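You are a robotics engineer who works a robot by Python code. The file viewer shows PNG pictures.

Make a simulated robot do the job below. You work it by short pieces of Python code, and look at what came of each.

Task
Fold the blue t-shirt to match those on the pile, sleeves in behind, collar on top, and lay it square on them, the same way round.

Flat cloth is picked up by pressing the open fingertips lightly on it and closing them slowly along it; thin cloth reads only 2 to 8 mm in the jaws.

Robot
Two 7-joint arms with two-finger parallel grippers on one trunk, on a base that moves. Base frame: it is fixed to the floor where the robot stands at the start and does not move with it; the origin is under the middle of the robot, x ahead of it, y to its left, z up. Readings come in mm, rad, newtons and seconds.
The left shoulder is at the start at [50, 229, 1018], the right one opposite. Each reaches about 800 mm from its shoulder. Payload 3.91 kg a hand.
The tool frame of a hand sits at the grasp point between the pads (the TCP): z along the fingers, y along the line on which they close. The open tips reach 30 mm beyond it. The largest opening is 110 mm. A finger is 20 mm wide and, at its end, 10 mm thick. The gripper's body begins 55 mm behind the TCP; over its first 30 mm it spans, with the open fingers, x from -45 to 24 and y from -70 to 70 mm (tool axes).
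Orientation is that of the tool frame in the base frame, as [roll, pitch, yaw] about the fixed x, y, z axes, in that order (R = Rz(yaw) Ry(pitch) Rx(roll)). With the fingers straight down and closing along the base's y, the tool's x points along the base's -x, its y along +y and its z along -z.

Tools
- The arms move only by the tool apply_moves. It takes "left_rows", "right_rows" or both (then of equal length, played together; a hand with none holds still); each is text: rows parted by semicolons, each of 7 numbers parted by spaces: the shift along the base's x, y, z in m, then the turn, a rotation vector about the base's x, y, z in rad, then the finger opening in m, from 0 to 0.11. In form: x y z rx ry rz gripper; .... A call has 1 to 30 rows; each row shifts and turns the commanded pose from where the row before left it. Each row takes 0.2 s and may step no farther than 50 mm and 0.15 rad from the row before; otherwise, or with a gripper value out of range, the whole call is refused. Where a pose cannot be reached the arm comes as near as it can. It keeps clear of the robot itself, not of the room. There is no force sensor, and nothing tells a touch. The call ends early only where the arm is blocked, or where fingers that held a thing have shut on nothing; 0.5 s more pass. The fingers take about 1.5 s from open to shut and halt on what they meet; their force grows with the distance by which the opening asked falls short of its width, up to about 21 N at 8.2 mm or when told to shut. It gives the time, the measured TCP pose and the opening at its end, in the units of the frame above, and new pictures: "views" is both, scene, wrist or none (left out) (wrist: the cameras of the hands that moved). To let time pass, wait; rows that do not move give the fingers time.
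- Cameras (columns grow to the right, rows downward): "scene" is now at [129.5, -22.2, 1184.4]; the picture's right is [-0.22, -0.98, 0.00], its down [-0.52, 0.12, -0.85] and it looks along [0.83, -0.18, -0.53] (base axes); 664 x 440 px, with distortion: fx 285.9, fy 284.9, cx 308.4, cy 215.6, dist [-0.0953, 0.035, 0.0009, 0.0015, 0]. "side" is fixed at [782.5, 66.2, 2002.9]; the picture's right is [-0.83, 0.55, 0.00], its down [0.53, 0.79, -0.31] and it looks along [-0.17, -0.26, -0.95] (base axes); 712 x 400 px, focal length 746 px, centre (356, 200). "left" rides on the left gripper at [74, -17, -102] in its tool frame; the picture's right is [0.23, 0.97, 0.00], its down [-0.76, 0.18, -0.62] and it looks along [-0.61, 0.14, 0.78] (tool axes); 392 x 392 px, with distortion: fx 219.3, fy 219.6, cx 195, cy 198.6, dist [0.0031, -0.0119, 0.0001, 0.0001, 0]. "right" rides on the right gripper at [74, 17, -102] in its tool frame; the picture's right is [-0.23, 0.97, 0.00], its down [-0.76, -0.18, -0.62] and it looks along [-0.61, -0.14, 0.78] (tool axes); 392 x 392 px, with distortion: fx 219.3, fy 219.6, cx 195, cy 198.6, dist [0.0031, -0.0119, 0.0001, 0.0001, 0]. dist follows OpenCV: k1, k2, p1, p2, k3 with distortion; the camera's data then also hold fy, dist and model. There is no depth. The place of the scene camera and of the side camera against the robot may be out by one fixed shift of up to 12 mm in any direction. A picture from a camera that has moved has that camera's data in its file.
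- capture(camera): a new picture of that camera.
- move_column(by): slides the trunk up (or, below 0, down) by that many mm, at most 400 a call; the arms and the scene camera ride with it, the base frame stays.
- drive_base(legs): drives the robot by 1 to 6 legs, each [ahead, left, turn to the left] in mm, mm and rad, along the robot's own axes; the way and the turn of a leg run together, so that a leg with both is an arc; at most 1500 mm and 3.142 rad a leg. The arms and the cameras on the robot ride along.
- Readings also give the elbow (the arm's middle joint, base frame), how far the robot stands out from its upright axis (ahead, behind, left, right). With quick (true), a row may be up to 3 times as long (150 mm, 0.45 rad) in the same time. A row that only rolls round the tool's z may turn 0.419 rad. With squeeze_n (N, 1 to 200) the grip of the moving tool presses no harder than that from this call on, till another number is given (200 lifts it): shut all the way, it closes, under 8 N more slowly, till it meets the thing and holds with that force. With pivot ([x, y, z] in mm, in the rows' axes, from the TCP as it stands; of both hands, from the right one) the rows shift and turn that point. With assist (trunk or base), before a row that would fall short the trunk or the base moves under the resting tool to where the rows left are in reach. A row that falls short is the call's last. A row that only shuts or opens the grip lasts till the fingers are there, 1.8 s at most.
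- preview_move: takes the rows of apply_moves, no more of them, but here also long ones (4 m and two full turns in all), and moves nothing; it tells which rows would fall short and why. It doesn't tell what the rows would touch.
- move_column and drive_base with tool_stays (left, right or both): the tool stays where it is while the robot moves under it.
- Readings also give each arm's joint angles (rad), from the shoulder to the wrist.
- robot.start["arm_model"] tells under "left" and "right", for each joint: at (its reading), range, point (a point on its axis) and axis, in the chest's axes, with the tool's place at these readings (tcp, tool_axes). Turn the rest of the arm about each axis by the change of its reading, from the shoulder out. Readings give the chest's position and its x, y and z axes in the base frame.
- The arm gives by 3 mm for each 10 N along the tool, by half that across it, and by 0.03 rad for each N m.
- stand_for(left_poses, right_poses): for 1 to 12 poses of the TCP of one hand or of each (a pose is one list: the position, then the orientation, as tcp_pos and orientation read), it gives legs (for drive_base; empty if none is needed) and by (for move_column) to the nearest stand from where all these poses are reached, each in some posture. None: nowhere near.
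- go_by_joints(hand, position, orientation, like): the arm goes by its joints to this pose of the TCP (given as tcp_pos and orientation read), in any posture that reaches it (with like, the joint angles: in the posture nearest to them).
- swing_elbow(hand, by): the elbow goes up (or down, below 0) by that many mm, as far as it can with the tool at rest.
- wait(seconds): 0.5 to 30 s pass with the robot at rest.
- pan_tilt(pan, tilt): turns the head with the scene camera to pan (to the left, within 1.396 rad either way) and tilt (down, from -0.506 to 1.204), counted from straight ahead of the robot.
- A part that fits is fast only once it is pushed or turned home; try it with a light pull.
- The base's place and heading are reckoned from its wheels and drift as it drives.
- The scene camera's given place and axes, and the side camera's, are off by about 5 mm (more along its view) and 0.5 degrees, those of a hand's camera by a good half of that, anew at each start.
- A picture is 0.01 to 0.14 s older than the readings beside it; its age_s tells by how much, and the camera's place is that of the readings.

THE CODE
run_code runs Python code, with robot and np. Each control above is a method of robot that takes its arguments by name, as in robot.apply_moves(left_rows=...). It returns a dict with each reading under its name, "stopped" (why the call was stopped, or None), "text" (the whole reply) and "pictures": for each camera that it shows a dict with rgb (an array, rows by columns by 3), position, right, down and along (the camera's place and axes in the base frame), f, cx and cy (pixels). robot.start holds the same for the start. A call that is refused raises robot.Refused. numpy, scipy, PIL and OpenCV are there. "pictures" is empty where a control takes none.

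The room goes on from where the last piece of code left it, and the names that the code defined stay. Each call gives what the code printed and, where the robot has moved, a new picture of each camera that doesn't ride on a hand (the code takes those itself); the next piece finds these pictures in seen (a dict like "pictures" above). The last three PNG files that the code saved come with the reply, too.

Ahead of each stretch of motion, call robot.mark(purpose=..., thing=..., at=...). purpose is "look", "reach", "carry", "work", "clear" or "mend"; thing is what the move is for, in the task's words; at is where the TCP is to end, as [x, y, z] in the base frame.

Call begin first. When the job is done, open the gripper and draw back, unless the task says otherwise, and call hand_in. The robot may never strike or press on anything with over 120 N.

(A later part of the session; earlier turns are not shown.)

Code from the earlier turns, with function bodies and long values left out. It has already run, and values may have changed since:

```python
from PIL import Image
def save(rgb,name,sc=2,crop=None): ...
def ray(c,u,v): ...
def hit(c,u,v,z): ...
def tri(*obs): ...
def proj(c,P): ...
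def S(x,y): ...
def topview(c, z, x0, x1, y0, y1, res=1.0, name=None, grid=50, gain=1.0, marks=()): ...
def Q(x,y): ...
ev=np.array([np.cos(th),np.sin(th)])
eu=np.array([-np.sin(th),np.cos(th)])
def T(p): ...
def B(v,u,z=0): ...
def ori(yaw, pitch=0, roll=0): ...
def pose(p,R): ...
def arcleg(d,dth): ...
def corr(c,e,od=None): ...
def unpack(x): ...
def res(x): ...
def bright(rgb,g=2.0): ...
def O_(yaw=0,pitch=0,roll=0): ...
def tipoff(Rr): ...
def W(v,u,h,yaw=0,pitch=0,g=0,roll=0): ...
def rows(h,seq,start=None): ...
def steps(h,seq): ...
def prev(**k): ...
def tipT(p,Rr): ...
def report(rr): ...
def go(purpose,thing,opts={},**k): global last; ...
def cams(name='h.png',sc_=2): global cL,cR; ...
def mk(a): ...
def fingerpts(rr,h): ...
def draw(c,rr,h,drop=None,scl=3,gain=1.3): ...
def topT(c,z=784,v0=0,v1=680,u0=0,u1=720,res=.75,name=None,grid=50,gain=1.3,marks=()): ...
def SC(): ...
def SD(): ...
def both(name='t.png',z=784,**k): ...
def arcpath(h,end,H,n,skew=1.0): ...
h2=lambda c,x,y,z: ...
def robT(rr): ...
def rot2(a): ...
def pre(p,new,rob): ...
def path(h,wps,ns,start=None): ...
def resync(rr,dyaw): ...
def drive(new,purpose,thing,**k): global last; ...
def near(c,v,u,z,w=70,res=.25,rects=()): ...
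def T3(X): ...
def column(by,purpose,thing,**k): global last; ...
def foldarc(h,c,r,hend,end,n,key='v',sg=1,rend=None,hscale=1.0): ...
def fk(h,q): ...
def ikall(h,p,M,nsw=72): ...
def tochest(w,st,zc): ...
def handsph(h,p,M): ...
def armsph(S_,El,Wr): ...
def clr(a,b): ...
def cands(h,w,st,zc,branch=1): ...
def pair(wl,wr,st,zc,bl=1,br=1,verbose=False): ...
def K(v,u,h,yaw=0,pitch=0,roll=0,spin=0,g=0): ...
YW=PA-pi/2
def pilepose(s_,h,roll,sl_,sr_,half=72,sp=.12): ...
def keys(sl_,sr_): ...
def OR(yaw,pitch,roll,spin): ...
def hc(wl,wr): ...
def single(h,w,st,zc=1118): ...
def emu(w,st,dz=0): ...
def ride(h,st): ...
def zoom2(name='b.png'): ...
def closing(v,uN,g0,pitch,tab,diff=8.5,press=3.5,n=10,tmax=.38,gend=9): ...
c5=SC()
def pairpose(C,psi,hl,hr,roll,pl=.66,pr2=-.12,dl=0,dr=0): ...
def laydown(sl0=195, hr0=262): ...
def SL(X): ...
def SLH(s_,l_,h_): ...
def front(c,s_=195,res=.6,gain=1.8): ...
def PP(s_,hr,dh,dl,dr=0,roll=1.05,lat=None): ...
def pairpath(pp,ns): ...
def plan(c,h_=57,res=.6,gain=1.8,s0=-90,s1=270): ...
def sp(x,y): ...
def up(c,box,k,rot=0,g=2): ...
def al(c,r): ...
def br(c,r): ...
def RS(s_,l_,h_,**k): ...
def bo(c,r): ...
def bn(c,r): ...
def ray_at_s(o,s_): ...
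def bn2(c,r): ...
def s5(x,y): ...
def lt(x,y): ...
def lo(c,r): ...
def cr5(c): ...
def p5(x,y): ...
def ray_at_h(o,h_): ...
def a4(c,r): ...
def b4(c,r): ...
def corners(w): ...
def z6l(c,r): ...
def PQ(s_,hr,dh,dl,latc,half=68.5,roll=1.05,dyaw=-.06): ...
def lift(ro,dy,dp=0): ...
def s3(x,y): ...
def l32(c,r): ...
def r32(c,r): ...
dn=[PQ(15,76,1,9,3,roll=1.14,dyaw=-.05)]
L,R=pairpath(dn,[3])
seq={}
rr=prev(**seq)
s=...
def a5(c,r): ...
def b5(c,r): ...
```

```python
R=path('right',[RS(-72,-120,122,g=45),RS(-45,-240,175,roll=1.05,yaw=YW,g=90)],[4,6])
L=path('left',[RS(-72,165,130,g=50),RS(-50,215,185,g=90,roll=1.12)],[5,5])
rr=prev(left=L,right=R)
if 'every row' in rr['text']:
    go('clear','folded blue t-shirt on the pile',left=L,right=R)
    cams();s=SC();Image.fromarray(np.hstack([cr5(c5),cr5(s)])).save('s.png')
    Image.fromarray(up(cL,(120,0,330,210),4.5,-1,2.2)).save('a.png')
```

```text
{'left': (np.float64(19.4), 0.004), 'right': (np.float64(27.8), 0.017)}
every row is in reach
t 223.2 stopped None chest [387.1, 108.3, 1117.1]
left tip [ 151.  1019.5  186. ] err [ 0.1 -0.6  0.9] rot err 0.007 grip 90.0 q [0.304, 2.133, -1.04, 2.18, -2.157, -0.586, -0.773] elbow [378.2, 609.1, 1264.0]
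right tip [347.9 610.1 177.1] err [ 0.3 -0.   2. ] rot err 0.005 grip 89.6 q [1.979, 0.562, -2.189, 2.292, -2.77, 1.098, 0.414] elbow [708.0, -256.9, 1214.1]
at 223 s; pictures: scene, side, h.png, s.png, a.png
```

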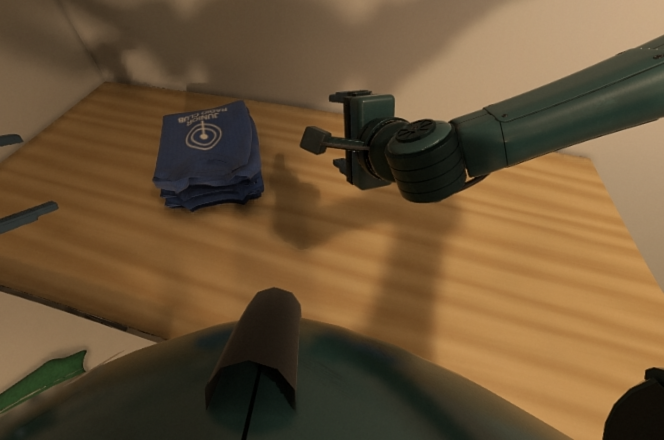

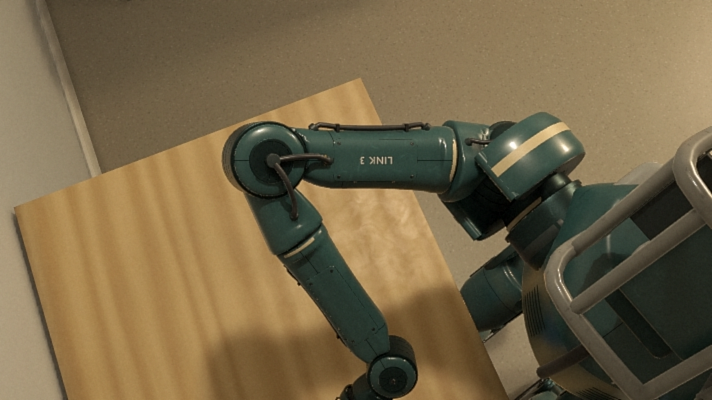

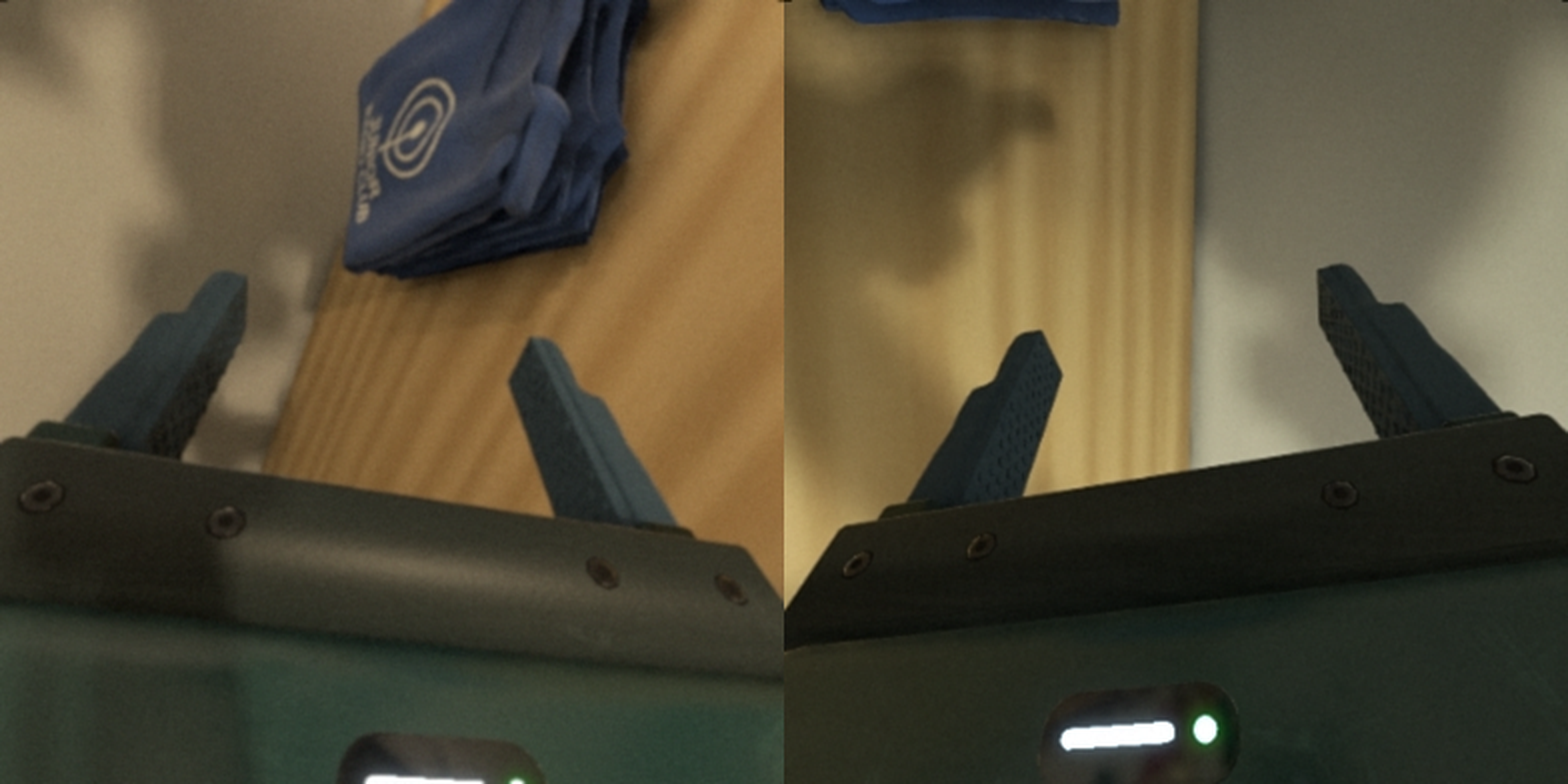

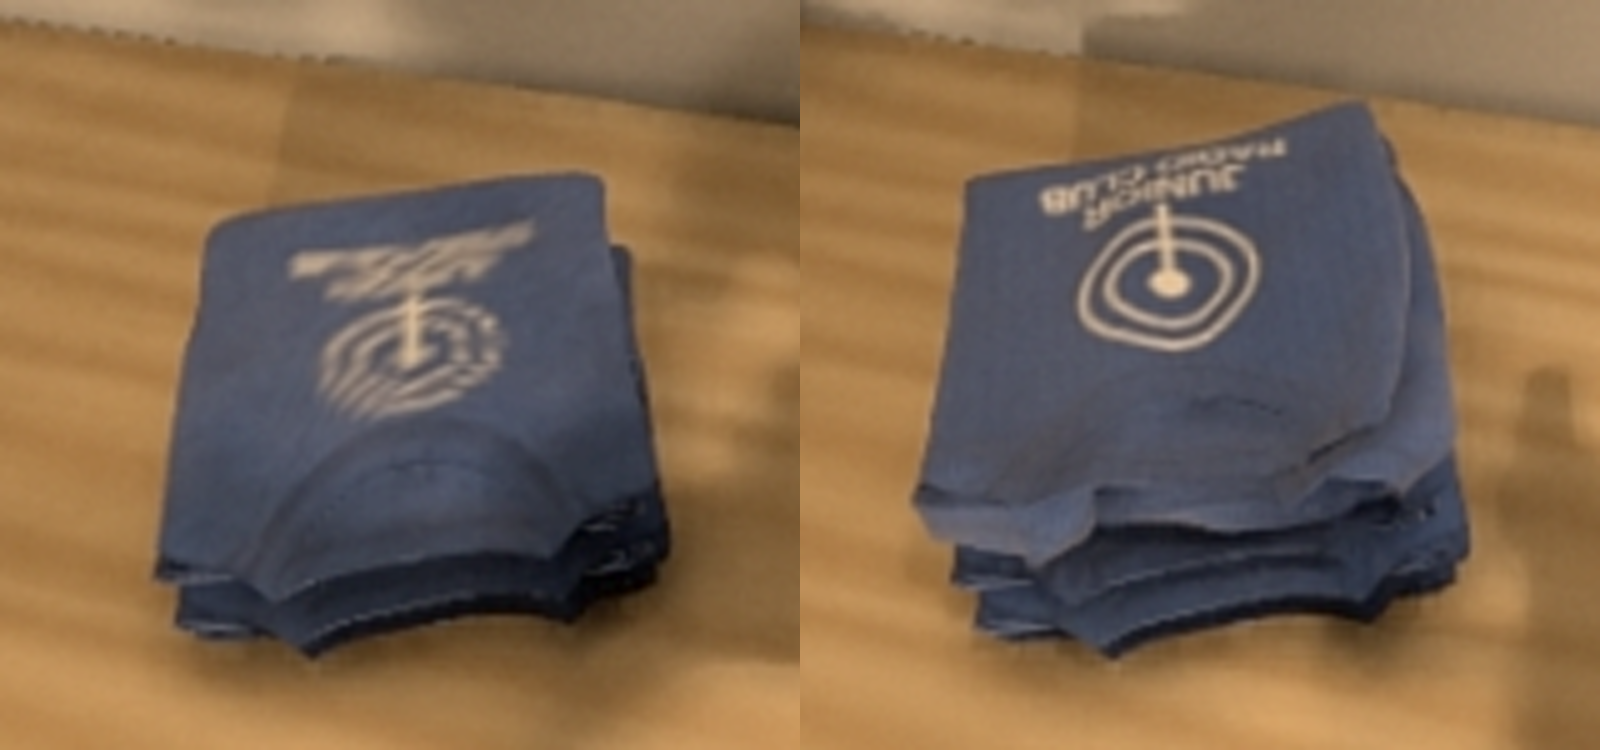

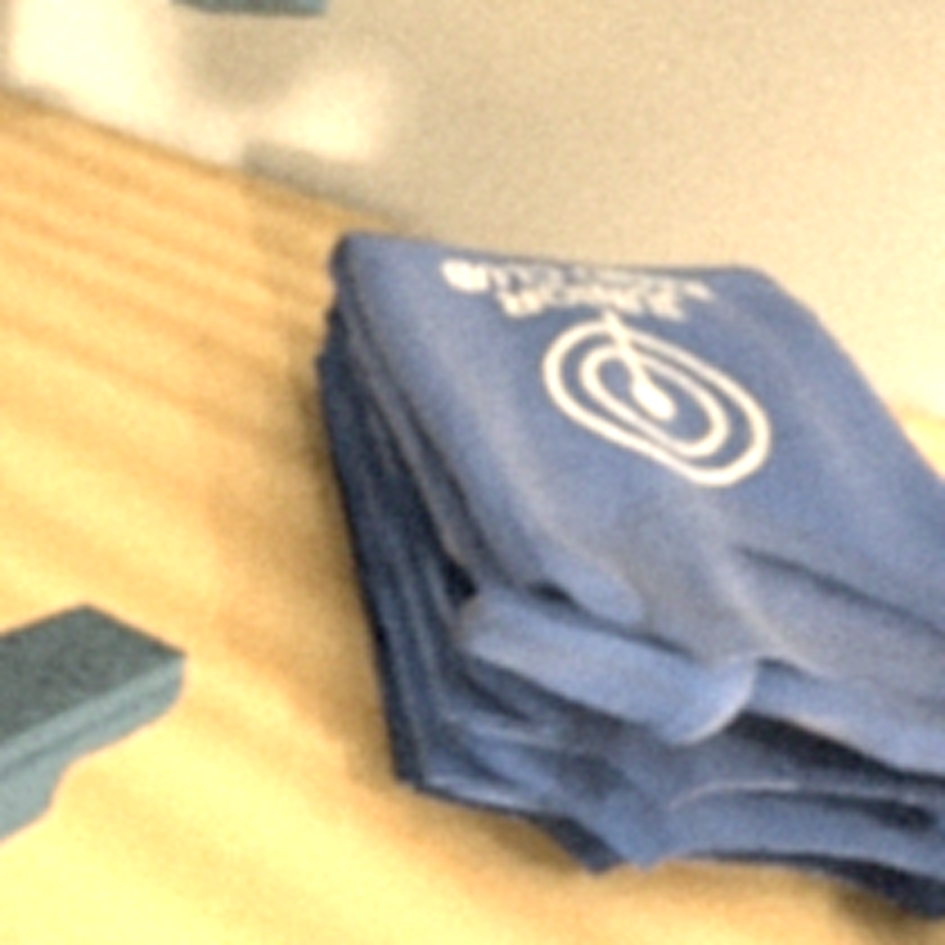

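Request:
hand_in()

```text
Handed in.
```

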